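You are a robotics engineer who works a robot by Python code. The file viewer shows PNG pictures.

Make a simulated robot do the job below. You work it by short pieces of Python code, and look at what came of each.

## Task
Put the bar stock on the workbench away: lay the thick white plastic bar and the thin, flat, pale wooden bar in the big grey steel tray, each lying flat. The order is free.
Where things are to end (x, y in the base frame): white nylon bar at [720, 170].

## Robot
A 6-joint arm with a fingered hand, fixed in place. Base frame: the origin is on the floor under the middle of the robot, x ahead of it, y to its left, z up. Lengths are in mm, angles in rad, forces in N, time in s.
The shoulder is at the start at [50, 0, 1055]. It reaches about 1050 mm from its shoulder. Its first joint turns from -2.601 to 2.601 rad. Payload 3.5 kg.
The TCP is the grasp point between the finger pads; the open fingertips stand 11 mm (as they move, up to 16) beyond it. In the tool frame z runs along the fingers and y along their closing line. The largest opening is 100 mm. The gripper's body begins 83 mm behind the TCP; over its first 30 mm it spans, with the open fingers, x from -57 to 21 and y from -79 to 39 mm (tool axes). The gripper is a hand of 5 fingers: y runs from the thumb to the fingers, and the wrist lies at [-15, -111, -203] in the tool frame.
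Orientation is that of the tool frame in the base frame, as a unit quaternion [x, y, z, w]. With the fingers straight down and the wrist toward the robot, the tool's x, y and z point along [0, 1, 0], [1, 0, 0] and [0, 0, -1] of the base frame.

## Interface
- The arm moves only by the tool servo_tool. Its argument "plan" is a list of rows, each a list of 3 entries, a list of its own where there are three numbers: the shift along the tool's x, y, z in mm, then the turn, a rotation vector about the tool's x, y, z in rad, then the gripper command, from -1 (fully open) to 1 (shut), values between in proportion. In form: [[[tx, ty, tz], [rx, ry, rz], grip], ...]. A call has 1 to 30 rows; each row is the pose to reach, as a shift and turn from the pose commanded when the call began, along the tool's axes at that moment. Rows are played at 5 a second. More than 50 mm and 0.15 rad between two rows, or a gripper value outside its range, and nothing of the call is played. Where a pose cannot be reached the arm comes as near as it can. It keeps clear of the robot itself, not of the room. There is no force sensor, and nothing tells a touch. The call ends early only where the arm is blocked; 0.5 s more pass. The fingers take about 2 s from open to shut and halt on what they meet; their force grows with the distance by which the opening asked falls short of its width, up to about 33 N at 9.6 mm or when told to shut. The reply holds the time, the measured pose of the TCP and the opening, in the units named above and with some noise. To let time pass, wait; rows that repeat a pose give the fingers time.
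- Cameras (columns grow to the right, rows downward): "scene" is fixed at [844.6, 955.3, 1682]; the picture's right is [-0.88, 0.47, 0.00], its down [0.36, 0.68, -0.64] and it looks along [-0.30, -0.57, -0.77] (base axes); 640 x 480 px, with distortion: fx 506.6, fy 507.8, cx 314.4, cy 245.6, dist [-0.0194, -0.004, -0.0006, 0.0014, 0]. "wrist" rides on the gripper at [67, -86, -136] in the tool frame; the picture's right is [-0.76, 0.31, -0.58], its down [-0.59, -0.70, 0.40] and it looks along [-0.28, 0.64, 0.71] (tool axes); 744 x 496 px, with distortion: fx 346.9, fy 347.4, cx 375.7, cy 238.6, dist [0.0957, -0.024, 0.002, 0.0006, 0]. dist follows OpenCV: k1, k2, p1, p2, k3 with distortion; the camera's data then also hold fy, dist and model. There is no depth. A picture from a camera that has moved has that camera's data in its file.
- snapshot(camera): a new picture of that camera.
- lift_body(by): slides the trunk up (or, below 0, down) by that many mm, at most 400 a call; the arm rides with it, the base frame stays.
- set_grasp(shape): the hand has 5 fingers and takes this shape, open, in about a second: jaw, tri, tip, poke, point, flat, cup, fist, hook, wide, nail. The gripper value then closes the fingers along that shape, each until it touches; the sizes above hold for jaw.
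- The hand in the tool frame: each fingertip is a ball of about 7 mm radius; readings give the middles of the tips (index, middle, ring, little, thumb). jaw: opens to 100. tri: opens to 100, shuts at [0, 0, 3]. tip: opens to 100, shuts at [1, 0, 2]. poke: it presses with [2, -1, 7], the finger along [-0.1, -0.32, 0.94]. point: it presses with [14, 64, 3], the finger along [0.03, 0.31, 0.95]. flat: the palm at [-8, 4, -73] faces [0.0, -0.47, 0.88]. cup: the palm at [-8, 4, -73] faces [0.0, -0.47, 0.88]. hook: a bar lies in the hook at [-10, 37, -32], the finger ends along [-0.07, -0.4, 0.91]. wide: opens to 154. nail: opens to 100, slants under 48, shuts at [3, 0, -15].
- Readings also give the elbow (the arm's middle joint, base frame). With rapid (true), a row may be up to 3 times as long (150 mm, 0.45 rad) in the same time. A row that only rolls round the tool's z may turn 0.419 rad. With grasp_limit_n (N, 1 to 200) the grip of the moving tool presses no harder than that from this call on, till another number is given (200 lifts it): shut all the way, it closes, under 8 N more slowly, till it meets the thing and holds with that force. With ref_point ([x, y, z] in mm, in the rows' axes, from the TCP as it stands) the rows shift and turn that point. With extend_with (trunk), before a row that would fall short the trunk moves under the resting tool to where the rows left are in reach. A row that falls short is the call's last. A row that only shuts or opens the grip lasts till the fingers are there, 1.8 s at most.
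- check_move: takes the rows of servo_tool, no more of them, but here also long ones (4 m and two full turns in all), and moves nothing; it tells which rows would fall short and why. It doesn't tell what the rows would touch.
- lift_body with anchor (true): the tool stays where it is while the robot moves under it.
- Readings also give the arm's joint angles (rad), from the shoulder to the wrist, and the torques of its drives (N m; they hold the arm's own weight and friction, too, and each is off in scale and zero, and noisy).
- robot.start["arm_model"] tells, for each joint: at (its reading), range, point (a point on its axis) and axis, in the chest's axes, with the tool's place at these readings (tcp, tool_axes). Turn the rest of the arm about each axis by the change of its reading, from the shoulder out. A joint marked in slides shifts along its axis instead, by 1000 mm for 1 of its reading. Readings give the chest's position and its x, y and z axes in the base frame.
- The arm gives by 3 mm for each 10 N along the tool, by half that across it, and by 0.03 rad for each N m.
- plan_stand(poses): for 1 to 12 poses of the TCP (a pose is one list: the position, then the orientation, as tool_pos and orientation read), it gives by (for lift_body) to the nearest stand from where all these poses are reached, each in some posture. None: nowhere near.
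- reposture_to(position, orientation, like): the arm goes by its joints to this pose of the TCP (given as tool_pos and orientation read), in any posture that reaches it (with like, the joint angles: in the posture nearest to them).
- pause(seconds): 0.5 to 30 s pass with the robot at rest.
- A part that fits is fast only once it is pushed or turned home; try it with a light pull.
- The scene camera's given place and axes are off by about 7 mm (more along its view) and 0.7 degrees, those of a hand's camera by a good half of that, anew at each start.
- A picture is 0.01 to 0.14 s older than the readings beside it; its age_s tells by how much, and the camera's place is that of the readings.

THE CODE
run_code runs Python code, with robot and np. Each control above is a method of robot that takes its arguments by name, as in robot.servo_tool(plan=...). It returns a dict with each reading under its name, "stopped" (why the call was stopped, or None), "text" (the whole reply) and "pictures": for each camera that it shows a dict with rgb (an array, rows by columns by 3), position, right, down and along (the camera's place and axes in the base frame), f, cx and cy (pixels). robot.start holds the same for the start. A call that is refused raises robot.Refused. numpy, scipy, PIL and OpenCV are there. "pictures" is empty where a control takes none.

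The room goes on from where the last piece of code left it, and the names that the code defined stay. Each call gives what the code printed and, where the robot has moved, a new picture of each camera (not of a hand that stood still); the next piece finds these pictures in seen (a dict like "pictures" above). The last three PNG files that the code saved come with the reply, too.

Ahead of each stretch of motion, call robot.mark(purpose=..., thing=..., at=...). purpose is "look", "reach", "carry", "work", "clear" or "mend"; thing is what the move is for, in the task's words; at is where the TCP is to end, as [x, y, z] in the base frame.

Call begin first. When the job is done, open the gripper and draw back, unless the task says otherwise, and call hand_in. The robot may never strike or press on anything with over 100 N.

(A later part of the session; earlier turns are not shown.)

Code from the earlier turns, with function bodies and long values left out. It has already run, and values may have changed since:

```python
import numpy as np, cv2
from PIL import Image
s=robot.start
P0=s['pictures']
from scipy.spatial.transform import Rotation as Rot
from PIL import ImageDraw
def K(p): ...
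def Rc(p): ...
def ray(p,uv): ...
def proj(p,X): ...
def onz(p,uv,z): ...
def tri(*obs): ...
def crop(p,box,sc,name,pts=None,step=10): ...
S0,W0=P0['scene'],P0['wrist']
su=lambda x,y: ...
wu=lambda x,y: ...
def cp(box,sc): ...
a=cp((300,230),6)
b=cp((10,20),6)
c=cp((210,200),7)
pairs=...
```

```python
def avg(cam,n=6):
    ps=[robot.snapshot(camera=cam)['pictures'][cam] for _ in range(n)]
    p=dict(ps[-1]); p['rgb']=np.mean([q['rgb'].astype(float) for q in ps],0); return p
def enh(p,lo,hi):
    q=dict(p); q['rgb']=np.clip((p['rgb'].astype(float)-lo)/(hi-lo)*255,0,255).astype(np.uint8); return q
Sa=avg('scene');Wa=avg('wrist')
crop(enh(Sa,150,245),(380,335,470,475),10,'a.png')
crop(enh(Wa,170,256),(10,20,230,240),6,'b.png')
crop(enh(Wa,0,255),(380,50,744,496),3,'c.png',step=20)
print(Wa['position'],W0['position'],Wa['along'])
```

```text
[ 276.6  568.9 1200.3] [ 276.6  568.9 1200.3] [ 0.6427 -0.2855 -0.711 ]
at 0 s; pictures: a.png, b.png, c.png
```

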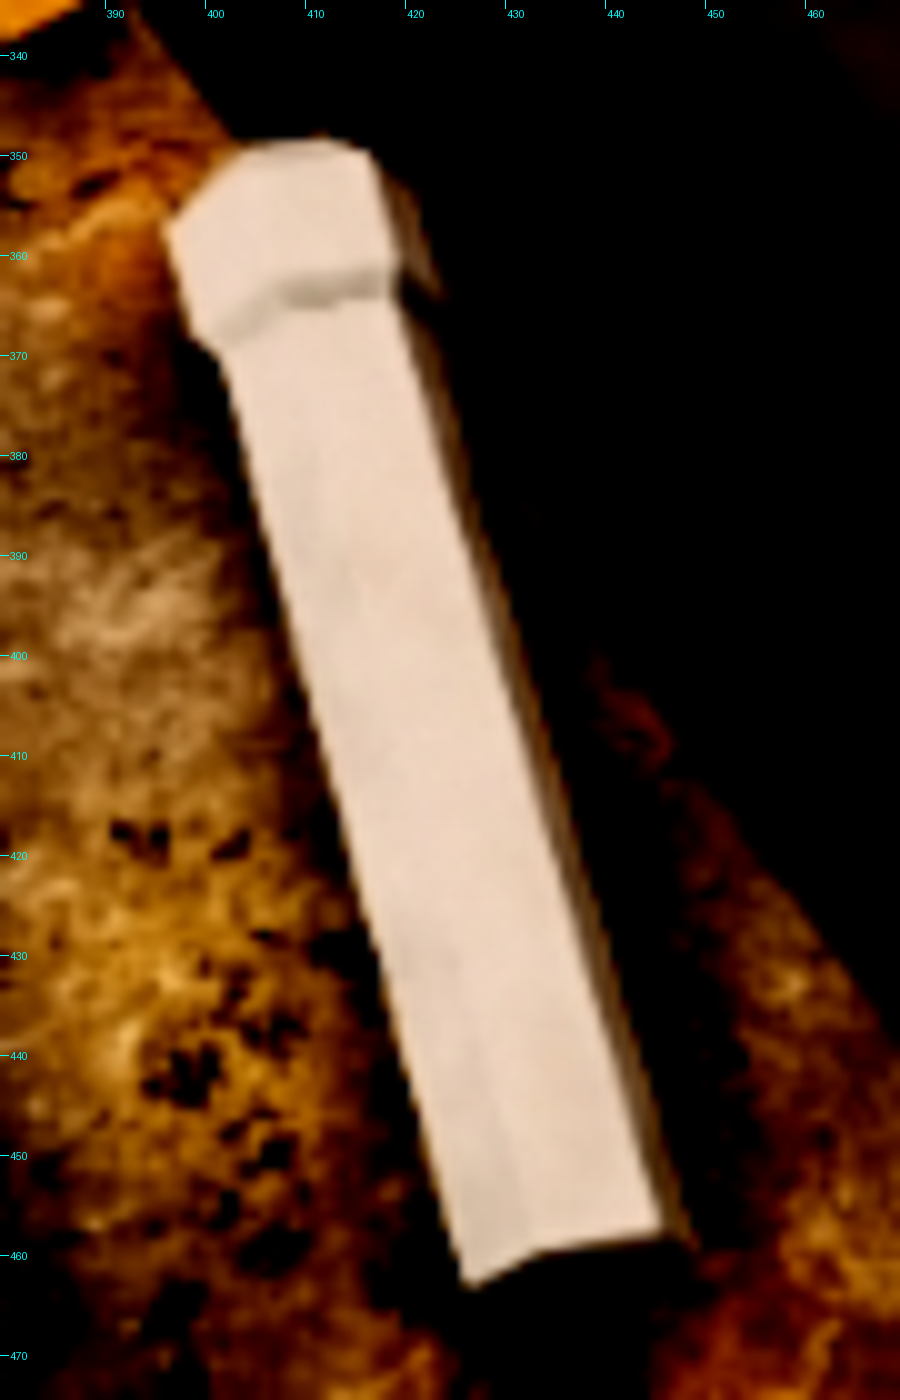

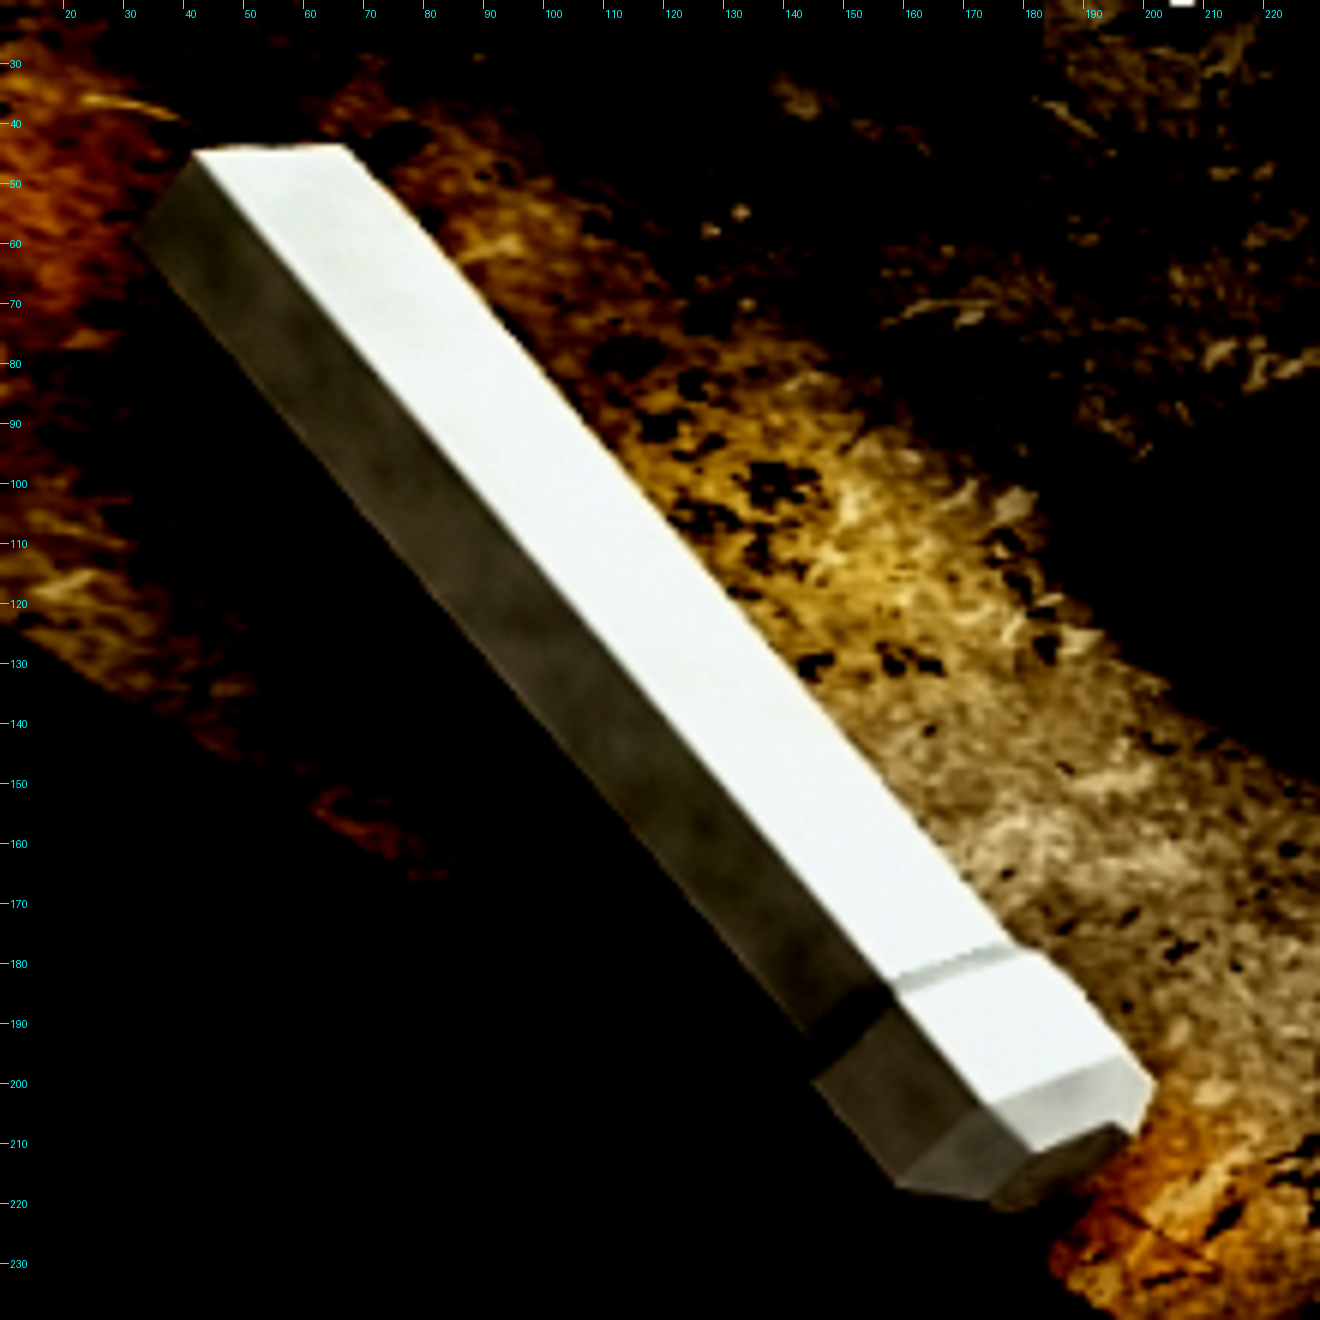

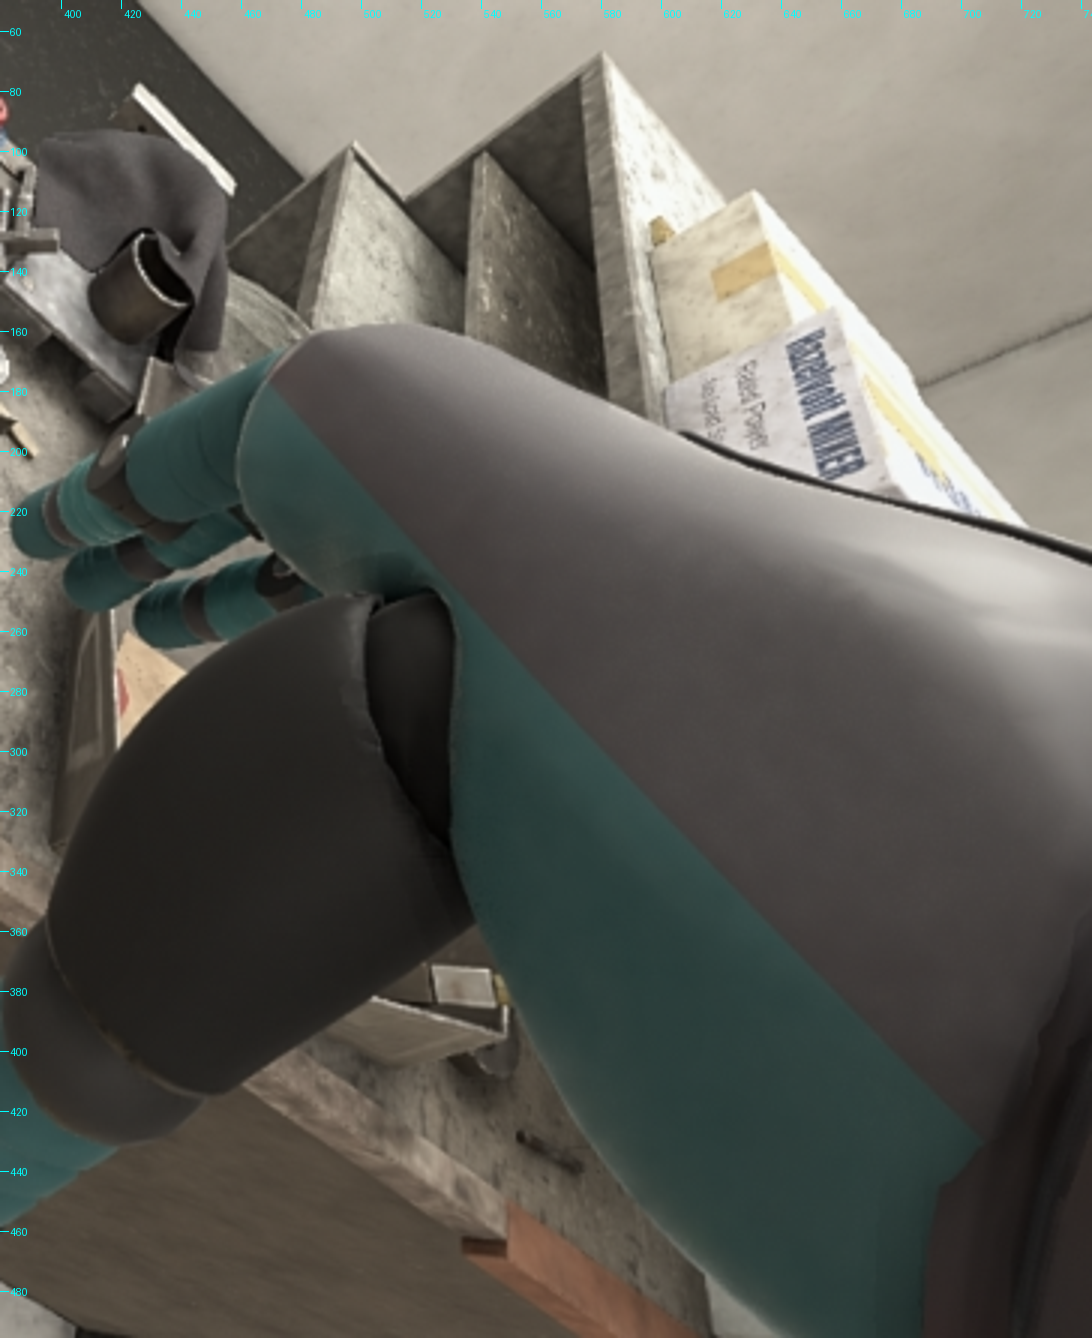

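```python
cc=cp((380,50),3); ta=cp((110,120),6)
print('R',tri((S0,su(145,437)),(W0,cc(842,466))))
print('box corner',tri((S0,su(180,398)),(W0,cc(890,485))))
print('tray corner',tri((S0,ta(880,305)),(W0,cc(507,1037))))
print('ferrule',tri((S0,ta(888,360)),(W0,cc(462,986))))
print('paper corner',tri((S0,ta(840,947)),(W0,cc(126,632))))
print('screw',tri((S0,ta(735,240)),(W0,cc(549,1152))))
print('pipe',tri((S0,su(520,995)),(W0,cc(160,270))))
print('cloth tip',tri((S0,su(500,928)),(W0,cc(222,200))))
for z in (1000,1030,1060): print(z,[onz(S0,su(*u),z).round().tolist() for u in [(845,360),(270,550),(700,405)]])
def Rdown(yaw,tilt=0):
    R=np.array([[0,1,0],[1,0,0],[0,0,-1.]]).T
    return Rot.from_euler('z',yaw).as_matrix()@R@Rot.from_euler('x',tilt).as_matrix()
def q(R): return Rot.from_matrix(R).as_quat().round(5).tolist()
poses=[[493,470,814]+q(Rdown(0)),[493,470,950]+q(Rdown(0)),[800,215,816]+q(Rdown(0)),[800,215,960]+q(Rdown(0)),[510,722,818]+q(Rdown(-.35)),[510,722,960]+q(Rdown(-.35)),[720,170,820]+q(Rdown(0)),[720,170,960]+q(Rdown(0))]
print(robot.plan_stand(poses=poses)['text'])
cur=dict(robot.start)
def rel(X,R,c=None):
    c=c or cur
    R0=Rot.from_quat(c['orientation']).as_matrix()
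    return [(R0.T@(np.array(X)-c['tool_pos'])).tolist(),Rot.from_matrix(R0.T@R).as_rotvec().tolist()]
r=robot.check_move(plan=[rel(p[:3],Rot.from_quat(p[3:]).as_matrix())+[-1] for p in [poses[i] for i in (1,0,1,3,2,3,5,4,5,7,6)]])
print(r['text'])
```

```text
R (array([ 939. ,   -2.9, 1043. ]), [np.float64(3.1), np.float64(3.1)])
box corner (array([ 908.8,   -4.8, 1061.6]), [np.float64(2.3), np.float64(2.3)])
tray corner (array([537.7,  82.7, 873. ]), [np.float64(1.2), np.float64(1.2)])
ferrule (array([547.7, 113. , 871.4]), [np.float64(0.4), np.float64(0.4)])
paper corner (array([662.8, 314.6, 801.3]), [np.float64(0.9), np.float64(0.9)])
screw (array([549.1, -67. , 797.3]), [np.float64(0.1), np.float64(0.1)])
pipe (array([850.5, 413.9, 875. ]), [np.float64(1.6), np.float64(1.6)])
cloth tip (array([846. , 416.6, 938.5]), [np.float64(5.3), np.float64(5.3)])
1000 [[469.0, 93.0, 1000.0], [892.0, 100.0, 1000.0], [584.0, 92.0, 1000.0]]
1030 [[486.0, 131.0, 1030.0], [890.0, 137.0, 1030.0], [596.0, 130.0, 1030.0]]
1060 [[502.0, 169.0, 1060.0], [888.0, 175.0, 1060.0], [607.0, 168.0, 1060.0]]
by: None
would fall short: row 7, 8, 9 (row 7: joint 3 at its end (1 is at the shoulder); short by 20.0 mm and 0.017 rad; another posture of the arm reaches the last pose; with extend_with the robot looks for a place from which the rows are in reach)
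fingertips at the last pose, as now bent (base frame): [[776.0, 176.0, 819.0], [778.0, 159.0, 815.0], [778.0, 142.0, 819.0], [774.0, 127.0, 839.0], [663.0, 170.0, 816.0]]
at 0 s; pictures: scene, wrist
```

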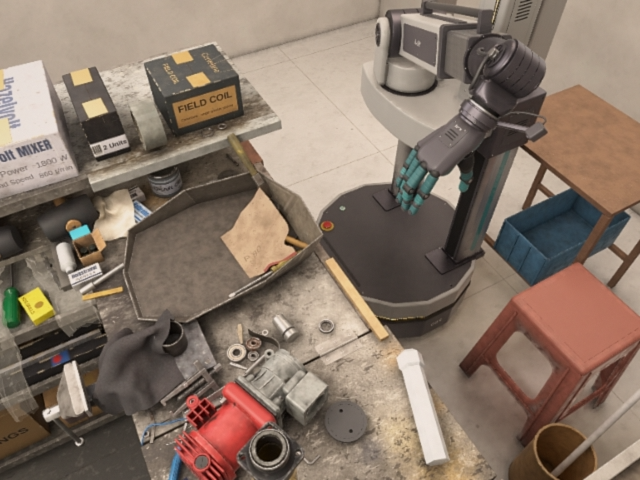

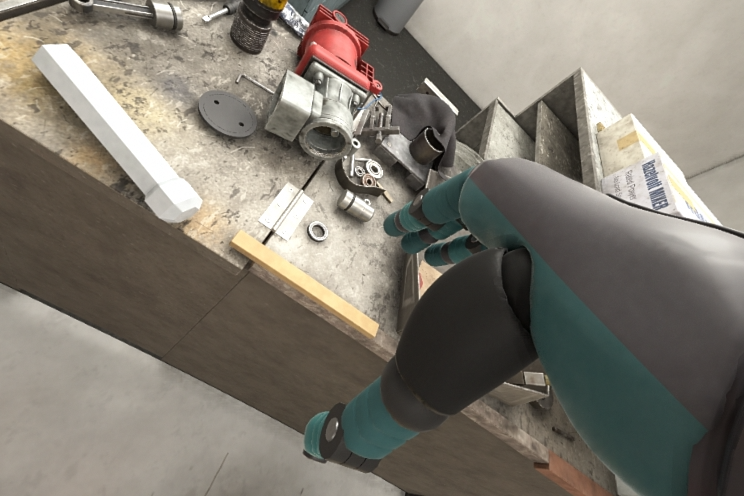

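```python
from scipy.spatial.transform import Slerp
from scipy.special import comb
def Rh(yaw,lean=0):
    R=np.array([[0,1,0],[1,0,0],[0,0,-1.]]).T
    return Rot.from_euler('z',yaw).as_matrix()@R@Rot.from_euler('y',lean).as_matrix()
G=lambda w:float(np.clip(1-w/50,-1,1))
cmd={'X':np.array(cur['tool_pos'],float),'R':Rot.from_quat(cur['orientation']).as_matrix(),'g':-1.}
def build(ctrl,R1=None,g1=None,vmax=38,rwin=(0,1),gwin=(0,1),n=None):
    """Bezier from the commanded pose through the control points, eased in and out"""
    X0,R0,g0=cmd['X'],cmd['R'],cmd['g']
    R1=R0 if R1 is None else R1; g1=g0 if g1 is None else g1
    C=np.array([X0]+[np.array(c,float) for c in ctrl]);m=len(C)-1
    t=np.linspace(0,1,400);B=sum(comb(m,i)*((t**i*(1-t)**(m-i))[:,None])*C[i] for i in range(m+1))
    L=np.r_[0,np.cumsum(np.linalg.norm(np.diff(B,axis=0),axis=1))]
    n=n or int(max(3,np.ceil(L[-1]/vmax*1.33)))
    tt=np.linspace(0,1,1001);v=np.minimum(1,np.minimum(tt,1-tt)/.25);v=np.sin(v*np.pi/2)**2+.02
    s=np.r_[0,np.cumsum((v[1:]+v[:-1])/2)];s/=s[-1]
    sl=Slerp([0,1],Rot.from_matrix([R0,R1]));out=[]
    sm=lambda x,w:(lambda u:u*u*(3-2*u))(np.clip((x-w[0])/(w[1]-w[0]),0,1))
    for k in range(1,n+1):
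        f=np.interp(k/n,tt,s);X=np.array([np.interp(f*L[-1],L,B[:,i]) for i in range(3)])
        out.append((X,sl(sm(k/n,rwin)).as_matrix(),g0+(g1-g0)*sm(k/n,gwin)))
    return out
def rows(path):
    X0,R0=cmd['X'],cmd['R']
    return [[(R0.T@(X-X0)).tolist(),Rot.from_matrix(R0.T@R).as_rotvec().tolist(),float(g)] for X,R,g in path]
def go(path,**kw):
    global cur
    r=robot.servo_tool(plan=rows(path),**kw);cur=r
    cmd.update(X=path[-1][0],R=path[-1][1],g=path[-1][2])
    print(r['text']); print('cmd',cmd['X'].round(1),'rot err',Rot.from_matrix(Rot.from_quat(r['orientation']).as_matrix()@cmd['R'].T).as_rotvec().round(4))
    return r
print('tray base',onz(W0,c(1305,920),800), 'shelf',[onz(S0,su(235,525),z).round() for z in (920,940,960)])
path=build([[470,478,1010],[493,474,930],[493,474,865]],Rh(0),G(46),gwin=(0,.9))
print(robot.check_move(plan=rows(path))['text'])
robot.mark(purpose='reach',thing='thin, flat, pale wooden bar',at=[493,474,814])
r=go(path)
```

```text
tray base [519.58918658 320.96218814 800.        ] shelf [array([915., -41., 920.]), array([913., -15., 940.]), array([911.,  11., 960.])]
every row is in reach
fingertips at the last pose, as now bent (base frame): [[549.0, 480.0, 865.0], [551.0, 463.0, 861.0], [551.0, 446.0, 865.0], [547.0, 431.0, 886.0], [436.0, 474.0, 862.0]]
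time: 2.5
tool_pos: [492.7, 474.3, 864.5]
orientation: [0.707, 0.707, 0.0, 0.001]
opening: 47.5
shape: jaw
fingertips: [[6.1, 29.4, 3.7], [-10.2, 28.6, 3.9], [-26.9, 31.3, 0.7], [-43.1, 33.0, -12.2], [-0.3, -31.2, 2.9]]
joint angles: [-0.942, 1.595, 0.0, 0.086, -0.543, -1.229, 1.031]
joint torques: [0.82, 16.9, -0.6, 0.98, -0.7, 0.3, 0.05]
elbow: [320.6, 375.9, 1068.3]
joints allow a turn about the tool's z of: [1.222, -2.967]
trunk travel left (down, up): [-550.0, 160.0]
chest position: [-2.2, 1.7, 1054.9]
chest axes: [[1.0, 0.0, 0.0011], [0.0, 1.0, -0.0017], [-0.0011, 0.0017, 1.0]]
cmd [493. 474. 865.] rot err [-0.0014 -0.0014  0.    ]
at 2 s; pictures: scene, wrist
```

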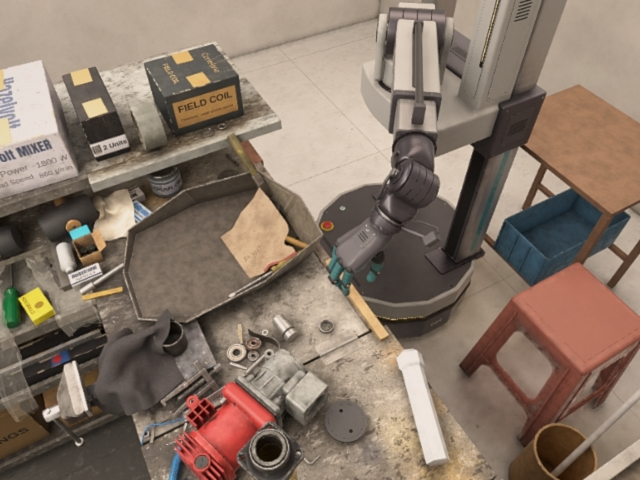

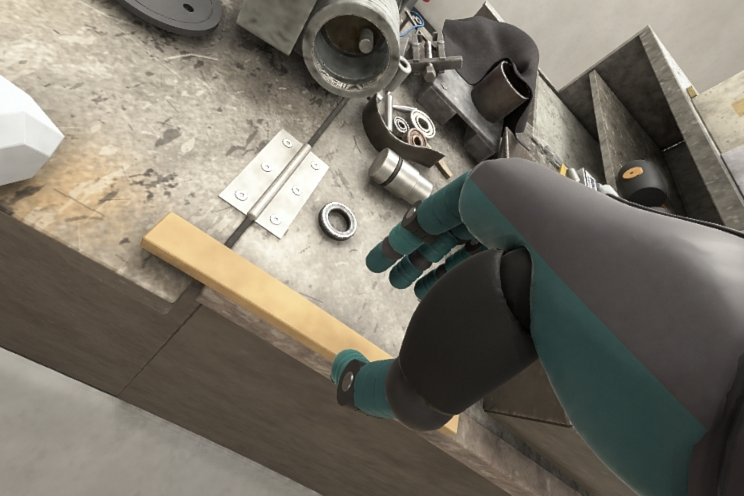

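```python
W1=seen['wrist'];S1=seen['scene']
crop(W1,(120,110,370,370),5,'a.png')
crop(W1,(330,330,590,490),5,'b.png')
print(W1['position'])
```

```text
[ 406.1  541.  1000.7]
at 2 s; pictures: a.png, b.png
```

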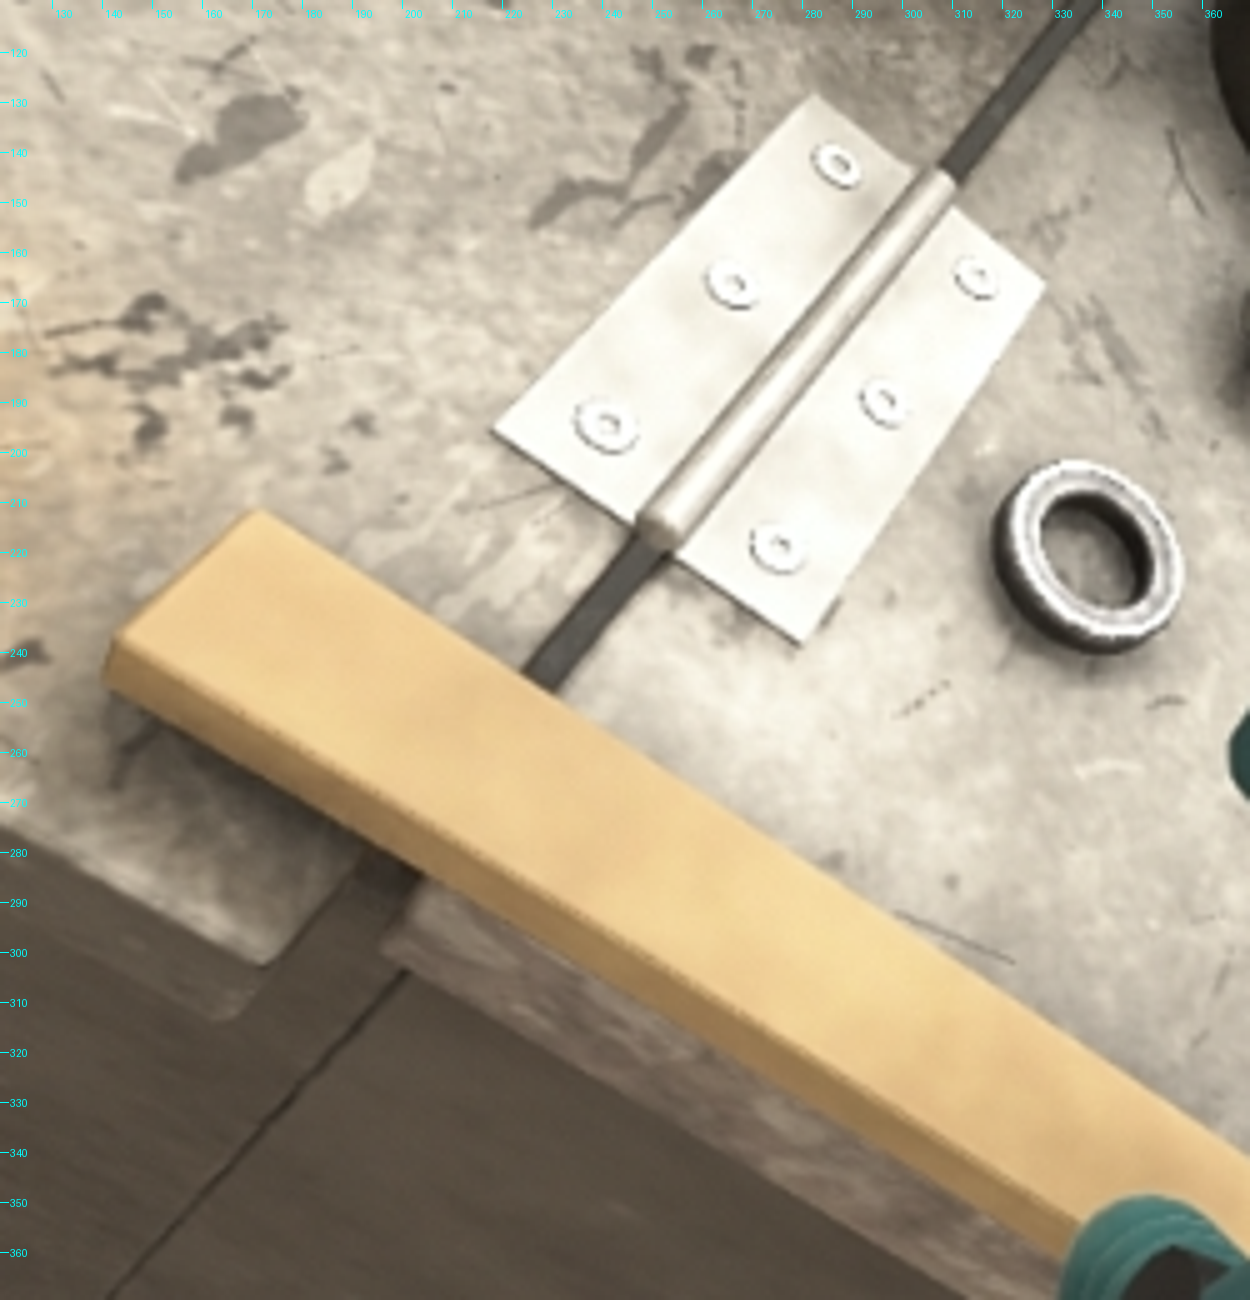

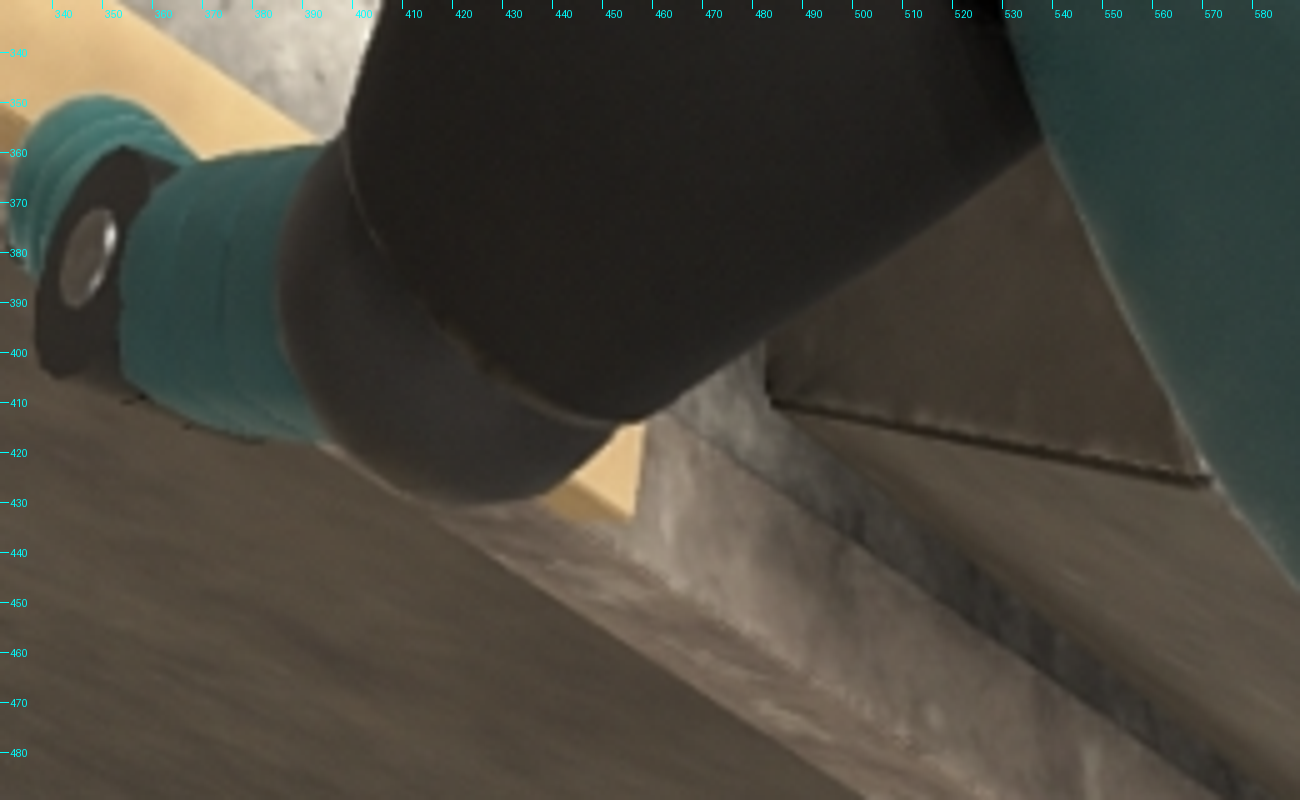

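```python
from scipy.optimize import least_squares
a1=cp((120,110),5);b1=cp((330,330),5)
cams={'S':S0,'W0':W0,'W1':W1}
obs={
'wn+':{'S':a(483,655),'W0':c(218,207),'W1':a1(258,506)},
'wn-':{'S':a(531,629),'W0':c(150,287),'W1':a1(115,638)},
'wn-b':{'W0':c(136,318),'W1':a1(103,682)},
'wf-':{'S':a(196,163),'W0':c(1157,958),'W1':b1(634,518)},
'wf+':{'S':a(152,184),'W0':c(1184,874)},
'h1':{'W0':c(340,148),'W1':a1(491,429)},
'h2':{'W0':c(541,284),'W1':a1(802,645)},
'h3':{'S':a(158,810),'W0':wu(720,455),'W1':a1(813,93)},
'h4':{'S':a(88,706),'W0':wu(784,503),'W1':a1(1046,285)},
'ring':{'S':a(158,575),'W0':c(757,216),'W1':a1(1095,550)},
'sp1':{'W0':c(137,158),'W1':a1(149,428)},
'sp2':{'W0':c(84,296),'W1':a1(30,652)},
'sp3':{'W0':c(130,72),'W1':a1(148,305)},
'corner':{'S':a(515,570),'W0':c(225,487),'W1':a1(263,965)},
'hole1':{'S':a(246,1084),'W0':wu(603,311),'W1':(188.5,8)},
'hole2':{'S':a(305,1206),'W0':b(1239,492)},
'bear':{'S':su(710,1055),'W0':wu(935,421),'W1':(423,123)},
'bear2':{'S':su(760,1028),'W0':wu(922,453),'W1':(417,139)},
'paper':{'S':ta(840,947),'W0':cc(126,632)},
'tc':{'S':ta(880,305),'W0':cc(507,1037)},
'screw':{'S':ta(735,240),'W0':cc(549,1152)},
'we1':{'S':a(872,1367),'W0':b(193,152)},
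'we2':{'S':a(898,1380),'W0':b(128,234)},
'wh':{'S':a(718,795),'W0':b(895,988)},
'tn':{'S':ta(1277,685),'W1':b1(1212,482)},
}
def corr(p,d,isw):
    R=Rc(p);R2=R@Rot.from_rotvec(d[3:]).as_matrix();q_=dict(p)
    q_['position']=np.array(p['position'])+R@d[:3];q_['right'],q_['down'],q_['along']=R2.T;return q_
def ba(verbose=True):
    global dS,dW,PT
    names=list(obs);X0=np.array([tri(*[(cams[k],v) for k,v in obs[n].items()])[0] for n in names])
    wk=[k for k in cams if k[0]=='W']
    def f(x):
        cs={}
        e=x[12:12+6*len(wk)].reshape(-1,6)
        for k in cams: cs[k]=corr(cams[k],x[:6],0) if k[0]=='S' else corr(cams[k],x[6:12]+e[wk.index(k)],1)
        X=x[12+6*len(wk):].reshape(-1,3);r=[]
        for n,P in zip(names,X):
            for k,v in obs[n].items(): r+=list((proj(cs[k],P)[0]-v)/.6)
        r+=list(x[:6]/np.array([5,5,9,.008,.008,.008]))+list(x[6:12]/np.array([2.5,2.5,4,.005,.005,.005]))+list((e/np.array([.5,.5,.5,.0015,.0015,.0015])).ravel())
        return np.array(r)
    s_=least_squares(f,np.r_[np.zeros(12+6*len(wk)),X0.ravel()],loss='soft_l1',x_scale='jac')
    dS,dW=s_.x[:6],s_.x[6:12];PT=dict(zip(names,s_.x[12+6*len(wk):].reshape(-1,3)))
    print('dS',dS.round(4),'dW',dW.round(4),'rms',np.sqrt(np.mean(s_.fun**2)).round(2))
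    if verbose:
        for n,x0 in zip(names,X0): print(n,PT[n].round(1),x0)
ba()
for n in ['wn+','wn-','wn-b','wf-','h1','h2','sp1','sp2','sp3','corner']: print(n,tri((W0,obs[n]['W0']),(W1,obs[n]['W1'])))
```

```text
dS [-1.5873e+00  8.6290e-01  4.2575e+00  1.0000e-03  1.4000e-03  5.6000e-03] dW [-0.0399 -0.0403 -1.4479 -0.0029 -0.0031 -0.0025] rms 0.34
wn+ [501.5 578.1 812.9] [501.9 578.2 815.4]
wn- [482.1 578.1 812.8] [482.8 578.  815.5]
wn-b [480.7 577.3 805.1] [480.8 576.2 809.6]
wf- [482.9 358.5 812.7] [483.5 360.2 815.6]
wf+ [501.3 358.7 812.6] [502.4 360.6 816.2]
h1 [530.1 568.6 805.1] [533.8 568.1 803.4]
h2 [550.9 521.6 772.8] [533.  524.4 805.2]
h3 [616.8 569.6 799.2] [617.1 569.9 801. ]
h4 [618.6 524.6 797.5] [618.9 525.4 799.3]
ring [575.8 496.6 802.1] [576.2 497.3 804.4]
sp1 [509.7 593.9 798.3] [511.2 593.  799.7]
sp2 [483.3 585.8 795.5] [484.  584.7 799.6]
sp3 [523.2 603.9 797. ] [526.  603.4 796.7]
corner [467.6 549.2 796.4] [468.3 549.5 799.7]
hole1 [639.6 663.  808.9] [640.1 663.2 810.5]
hole2 [642.9 702.5 809.6] [643.1 703.5 812.8]
bear [756.4 468.4 806.9] [757.2 469.  808.7]
bear2 [720.5 467.6 809.4] [721.2 467.7 810.7]
paper [661.6 312.8 798.6] [662.8 314.6 801.3]
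tc [535.4  81.2 872.3] [537.7  82.7 873. ]
screw [546.4 -67.9 796.3] [549.1 -67.  797.3]
we1 [536.2 820.1 833.6] [536.5 820.3 836.6]
we2 [526.8 823.2 817.7] [527.  823.7 821. ]
wh [476.3 663.6 840.1] [476.6 664.2 843.6]
tn [496.7 337.5 877.2] [496.9 337.9 877.2]
wn+ (array([502.4, 577.2, 815.7]), [np.float64(1.1), np.float64(1.1)])
wn- (array([482.6, 577.2, 816.8]), [np.float64(1.1), np.float64(1.1)])
wn-b (array([480.8, 576.2, 809.6]), [np.float64(0.7), np.float64(0.7)])
wf- (array([483.9, 359.8, 814.8]), [np.float64(1.2), np.float64(1.2)])
h1 (array([533.8, 568.1, 803.4]), [np.float64(1.1), np.float64(1.1)])
h2 (array([533. , 524.4, 805.2]), [np.float64(1.6), np.float64(1.6)])
sp1 (array([511.2, 593. , 799.7]), [np.float64(0.8), np.float64(0.8)])
sp2 (array([484. , 584.7, 799.6]), [np.float64(1.0), np.float64(1.0)])
sp3 (array([526. , 603.4, 796.7]), [np.float64(1.2), np.float64(1.2)])
corner (array([465.9, 548.7, 807. ]), [np.float64(0.6), np.float64(0.6)])
at 2 s; pictures: none, as the robot has not moved
```

```python
robot.mark(purpose='reach',thing='thin, flat, pale wooden bar',at=[492.3,473,811])
r=go(build([[492.3,473,811]],Rh(0),G(40),n=5))
if r['stopped'] is None and abs(r['tool_pos'][2]-811)<3:
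    r=go([(cmd['X'],cmd['R'],1.0)],grasp_limit_n=16)
```

```text
time: 3.9
tool_pos: [491.7, 474.1, 812.0]
orientation: [0.706, 0.708, 0.0, -0.001]
opening: 40.3
shape: jaw
fingertips: [[6.5, 26.4, 3.2], [-11.1, 27.0, 4.8], [-27.4, 28.4, 0.8], [-42.8, 28.9, -12.2], [-0.5, -28.1, 2.1]]
joint angles: [-0.942, 1.501, 0.0, 0.086, -0.559, -1.148, 1.084]
joint torques: [-0.05, 13.28, -0.87, -2.28, -0.37, -0.04, 0.06]
elbow: [324.7, 377.5, 1021.4]
joints allow a turn about the tool's z of: [1.396, -3.142]
trunk travel left (down, up): [-550.0, 160.0]
chest position: [-2.4, 1.5, 1055.0]
chest axes: [[1.0, 0.0, 0.0013], [0.0, 1.0, -0.0015], [-0.0013, 0.0015, 1.0]]
cmd [492.3 473.  811. ] rot err [0.0014 0.0014 0.0028]
time: 5.3
tool_pos: [491.8, 473.7, 812.3]
orientation: [0.706, 0.708, 0.0, 0.0]
opening: 18.7
shape: jaw
fingertips: [[5.5, 15.4, 4.5], [-10.7, 15.7, 3.8], [-27.2, 12.0, 0.1], [-43.1, 11.4, -10.8], [0.0, -16.6, 2.8]]
joint angles: [-0.942, 1.501, 0.0, 0.087, -0.56, -1.148, 1.084]
joint torques: [-1.04, 13.84, -0.08, -3.48, 0.18, 0.0, 0.04]
elbow: [324.7, 377.5, 1021.4]
joints allow a turn about the tool's z of: [1.396, -3.142]
trunk travel left (down, up): [-550.0, 160.0]
chest position: [-2.2, 1.5, 1054.9]
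chest axes: [[1.0, 0.0, 0.0011], [0.0, 1.0, -0.0015], [-0.0011, 0.0015, 1.0]]
cmd [492.3 473.  811. ] rot err [0.     0.     0.0028]
at 5 s; pictures: scene, wrist
```

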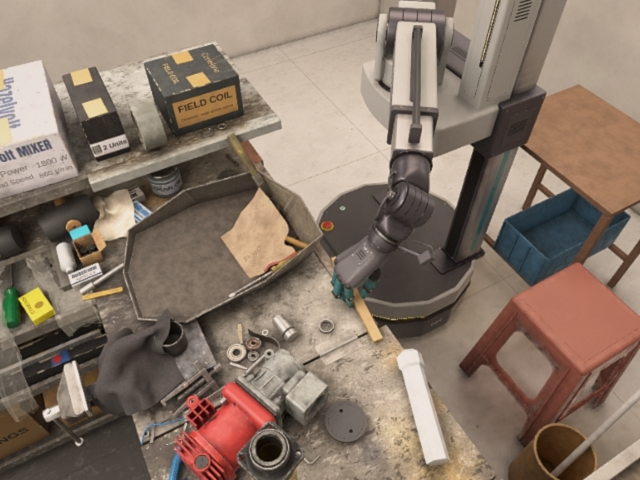

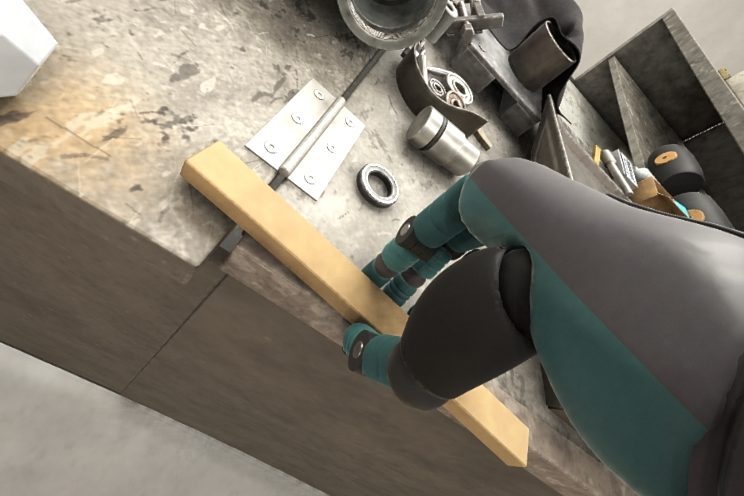

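```python
W2=seen['wrist'];S2=seen['scene']
crop(W2,(160,120,560,490),3,'a.png',step=20)
Wc=corr(W2,dW,1)
for uv in [(219,141),(185,160),(527,467),(529,429)]: print(onz(Wc,uv,813).round(1),onz(W2,uv,815).round(1))
Sc=corr(S0,dS,0)
print('floor',[onz(Sc,ta(*u),801).round()[:2].tolist() for u in [(515,497),(155,685),(107,910),(190,1185),(880,410)]])
print('rim',[onz(Sc,ta(*u),874).round()[:2].tolist() for u in [(450,420),(112,665),(82,910),(170,1193),(460,1215),(935,968),(1277,685)]])
print('paper',[onz(Sc,ta(*u),801).round()[:2].tolist() for u in [(663,705),(840,947),(735,652),(790,550)]])
print('screwdriver',[onz(Sc,ta(715,1057),z).round().tolist() for z in (805,830,860)])
```

```text
[515.8 575.  813. ] [515.4 573.8 815. ]
[497.2 577.8 813. ] [497.  576.6 815. ]
[467.4 358.8 813. ] [467.4 362.  815. ]
[486.1 357.3 813. ] [485.8 360.4 815. ]
floor [[688.0, 42.0], [845.0, 73.0], [891.0, 172.0], [897.0, 301.0], [536.0, 67.0]]
rim [[709.0, 67.0], [856.0, 129.0], [894.0, 233.0], [899.0, 355.0], [822.0, 406.0], [653.0, 390.0], [496.0, 335.0]]
paper [[676.0, 176.0], [662.0, 314.0], [641.0, 164.0], [601.0, 124.0]]
screwdriver [[720.0, 340.0, 805.0], [724.0, 357.0, 830.0], [728.0, 378.0, 860.0]]
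at 5 s; pictures: a.png
```

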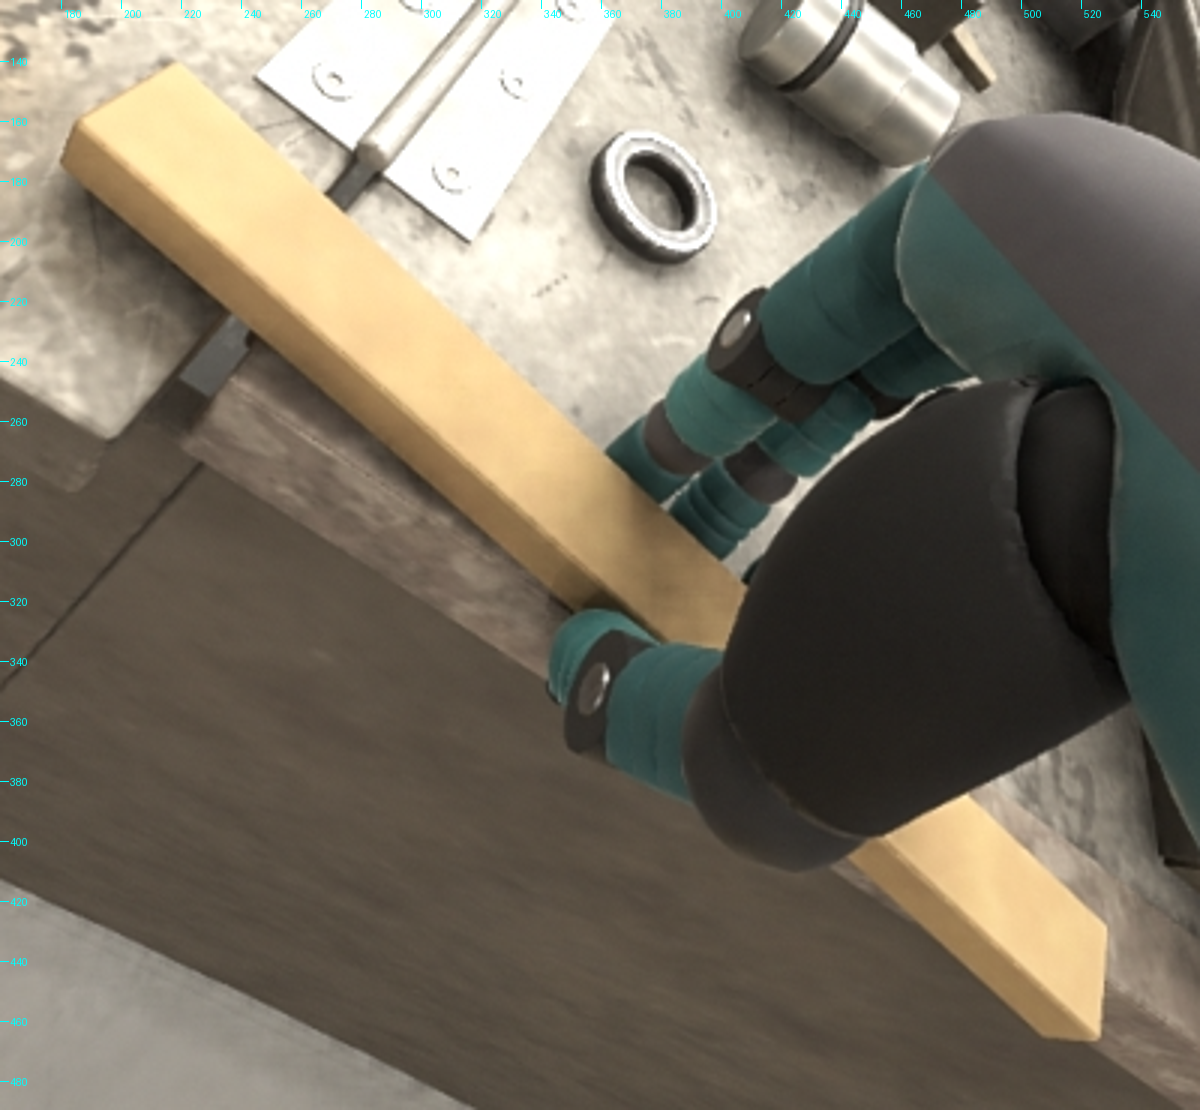

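```python
rim=np.array([[709,67],[856,129],[894,233],[899,355],[822,406],[653,390],[496,337],[490,207],[535,81],[709,67]],float)
rimP=np.vstack([np.c_[np.linspace(rim[i],rim[i+1],30),np.full(30,877)] for i in range(len(rim)-1)])
def clear(path,pts):
    out=[]
    prev=(cmd['X'],cmd['R'])
    for X,R,g in path:
        m=1e9
        for f in (.33,.66,1):
            P=(1-f)*(prev[0]+pts@prev[1].T)+f*(X+pts@R.T)
            m=min(m,np.linalg.norm(P[:,None]-rimP[None],axis=2).min())
        out.append(int(m));prev=(X,R)
    return out
woodT=np.linspace([102,15,9],[-116,-15,9],25)
path=build([[492,473,930],[492,473,990],[492,473,960],[700,300,980],[812,206,980],[812,206,940],[812,206,850]],Rh(-.07),rwin=(.25,.85))
print(len(path),clear(path,woodT));print([p[0].round().tolist() for p in path])
t=robot.check_move(plan=rows(path))['text'];print(t)
if t.startswith('every') and min(clear(path,woodT))>18:
    robot.mark(purpose='carry',thing='thin, flat, pale wooden bar',at=[812,206,813])
    r=go(path)
```

```text
22 [78, 71, 57, 36, 26, 30, 52, 69, 77, 81, 82, 82, 80, 78, 78, 71, 44, 14, 2, 16, 29, 34]
[[492.0, 473.0, 813.0], [492.0, 473.0, 820.0], [492.0, 473.0, 836.0], [492.0, 473.0, 862.0], [494.0, 472.0, 895.0], [501.0, 466.0, 930.0], [523.0, 448.0, 953.0], [550.0, 425.0, 962.0], [578.0, 402.0, 966.0], [606.0, 378.0, 968.0], [634.0, 355.0, 969.0], [662.0, 332.0, 968.0], [690.0, 308.0, 967.0], [718.0, 285.0, 963.0], [746.0, 262.0, 958.0], [773.0, 239.0, 948.0], [796.0, 219.0, 929.0], [809.0, 208.0, 901.0], [812.0, 206.0, 875.0], [812.0, 206.0, 859.0], [812.0, 206.0, 852.0], [812.0, 206.0, 850.0]]
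every row is in reach
fingertips at the last pose, as now bent (base frame): [[829.0, 211.0, 845.0], [828.0, 194.0, 845.0], [823.0, 178.0, 848.0], [821.0, 163.0, 859.0], [796.0, 207.0, 847.0]]
at 5 s; pictures: scene, wrist
```

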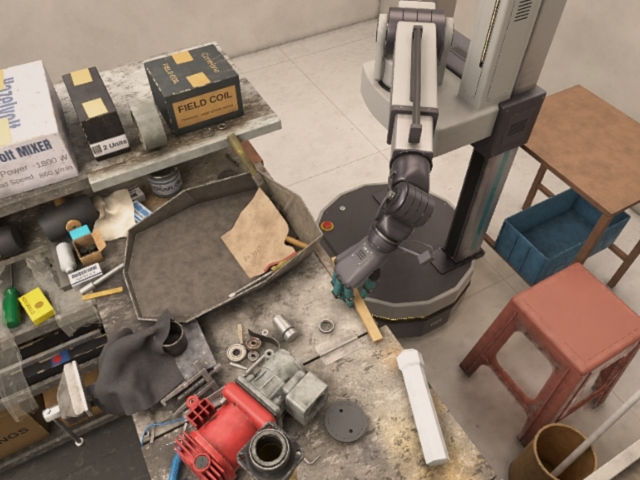

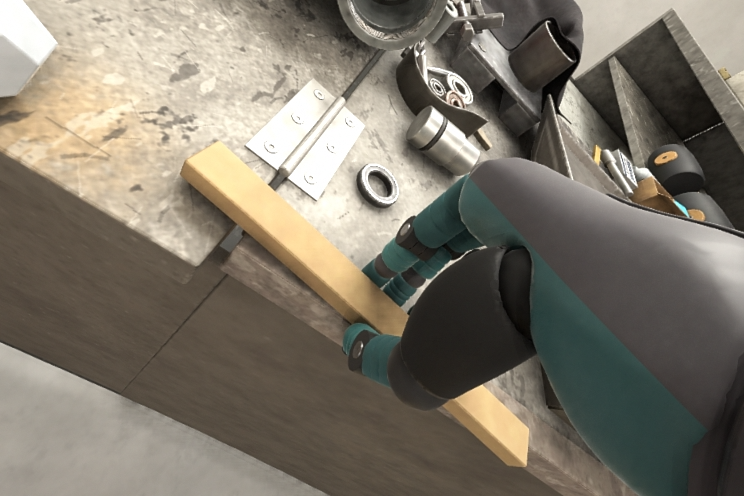

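```python
path=build([[492,473,930],[492,473,990],[492,473,960],[700,310,975],[806,220,975],[810,216,915]],Rh(-.07),rwin=(.25,.9))
print(len(path),clear(path,woodT))
robot.mark(purpose='carry',thing='thin, flat, pale wooden bar',at=[810,216,813])
r=go(path)
```

```text
20 [78, 70, 53, 32, 26, 35, 58, 73, 78, 81, 81, 80, 79, 77, 77, 74, 54, 38, 30, 29]
time: 10.2
tool_pos: [810.7, 216.0, 913.2]
orientation: [0.73, 0.684, -0.002, -0.003]
opening: 12.8
shape: jaw
fingertips: [[5.4, 14.2, 4.5], [-10.3, 13.4, 3.4], [-27.7, 10.0, 0.1], [-42.8, 9.5, -11.3], [0.9, -15.9, 3.1]]
joint angles: [-0.307, 1.662, 0.0, 0.206, -0.25, -1.068, 0.429]
joint torques: [0.73, 20.12, -0.49, 2.3, -0.22, 0.79, 0.02]
elbow: [606.2, 174.3, 1110.4]
joints allow a turn about the tool's z of: [1.396, -1.571]
trunk travel left (down, up): [-550.0, 160.0]
chest position: [-1.2, 0.4, 1054.1]
chest axes: [[1.0, 0.0, 0.0004], [0.0, 1.0, -0.0011], [-0.0004, 0.0011, 1.0]]
cmd [810. 216. 915.] rot err [0.0017 0.007  0.005 ]
at 10 s; pictures: scene, wrist
```

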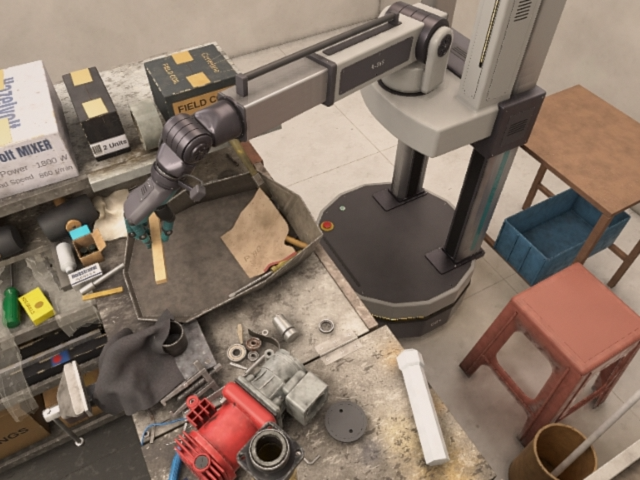

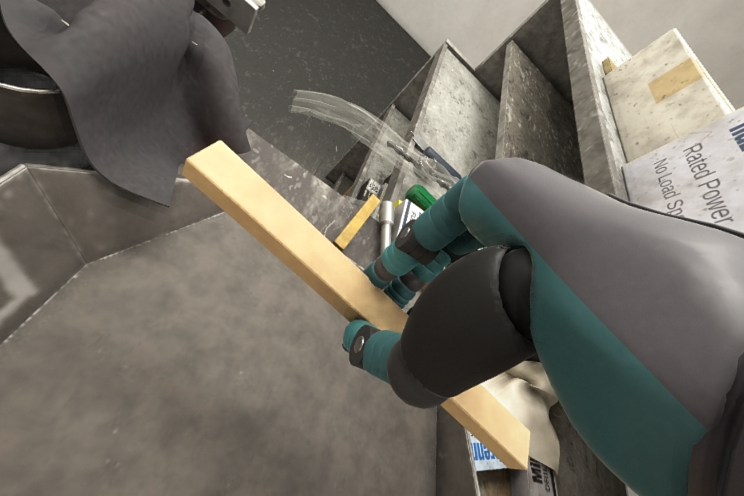

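```python
W3=seen['wrist'];S3=seen['scene']
crop(enh(W3,0,200),(0,120,300,400),4,'a.png',step=20)
crop(enh(W3,0,220),(300,170,600,496),4,'b.png',step=20)
W3c=corr(W3,dW,1)
im=enh(W3,0,220)
pts=[[688,42,801],[845,73,801],[891,172,801],[897,301,801],[856,129,874],[709,67,874],[822,406,874],[899,355,874]]
print(proj(W3c,pts).round())
crop(enh(Sa,0,200),(70,180,210,340),8,'c.png')
```

```text
[[436. 661.]
 [436. 381.]
 [364. 284.]
 [239. 197.]
 [451. 323.]
 [507. 653.]
 [-55.  80.]
 [190.  81.]]
at 10 s; pictures: a.png, b.png, c.png
```

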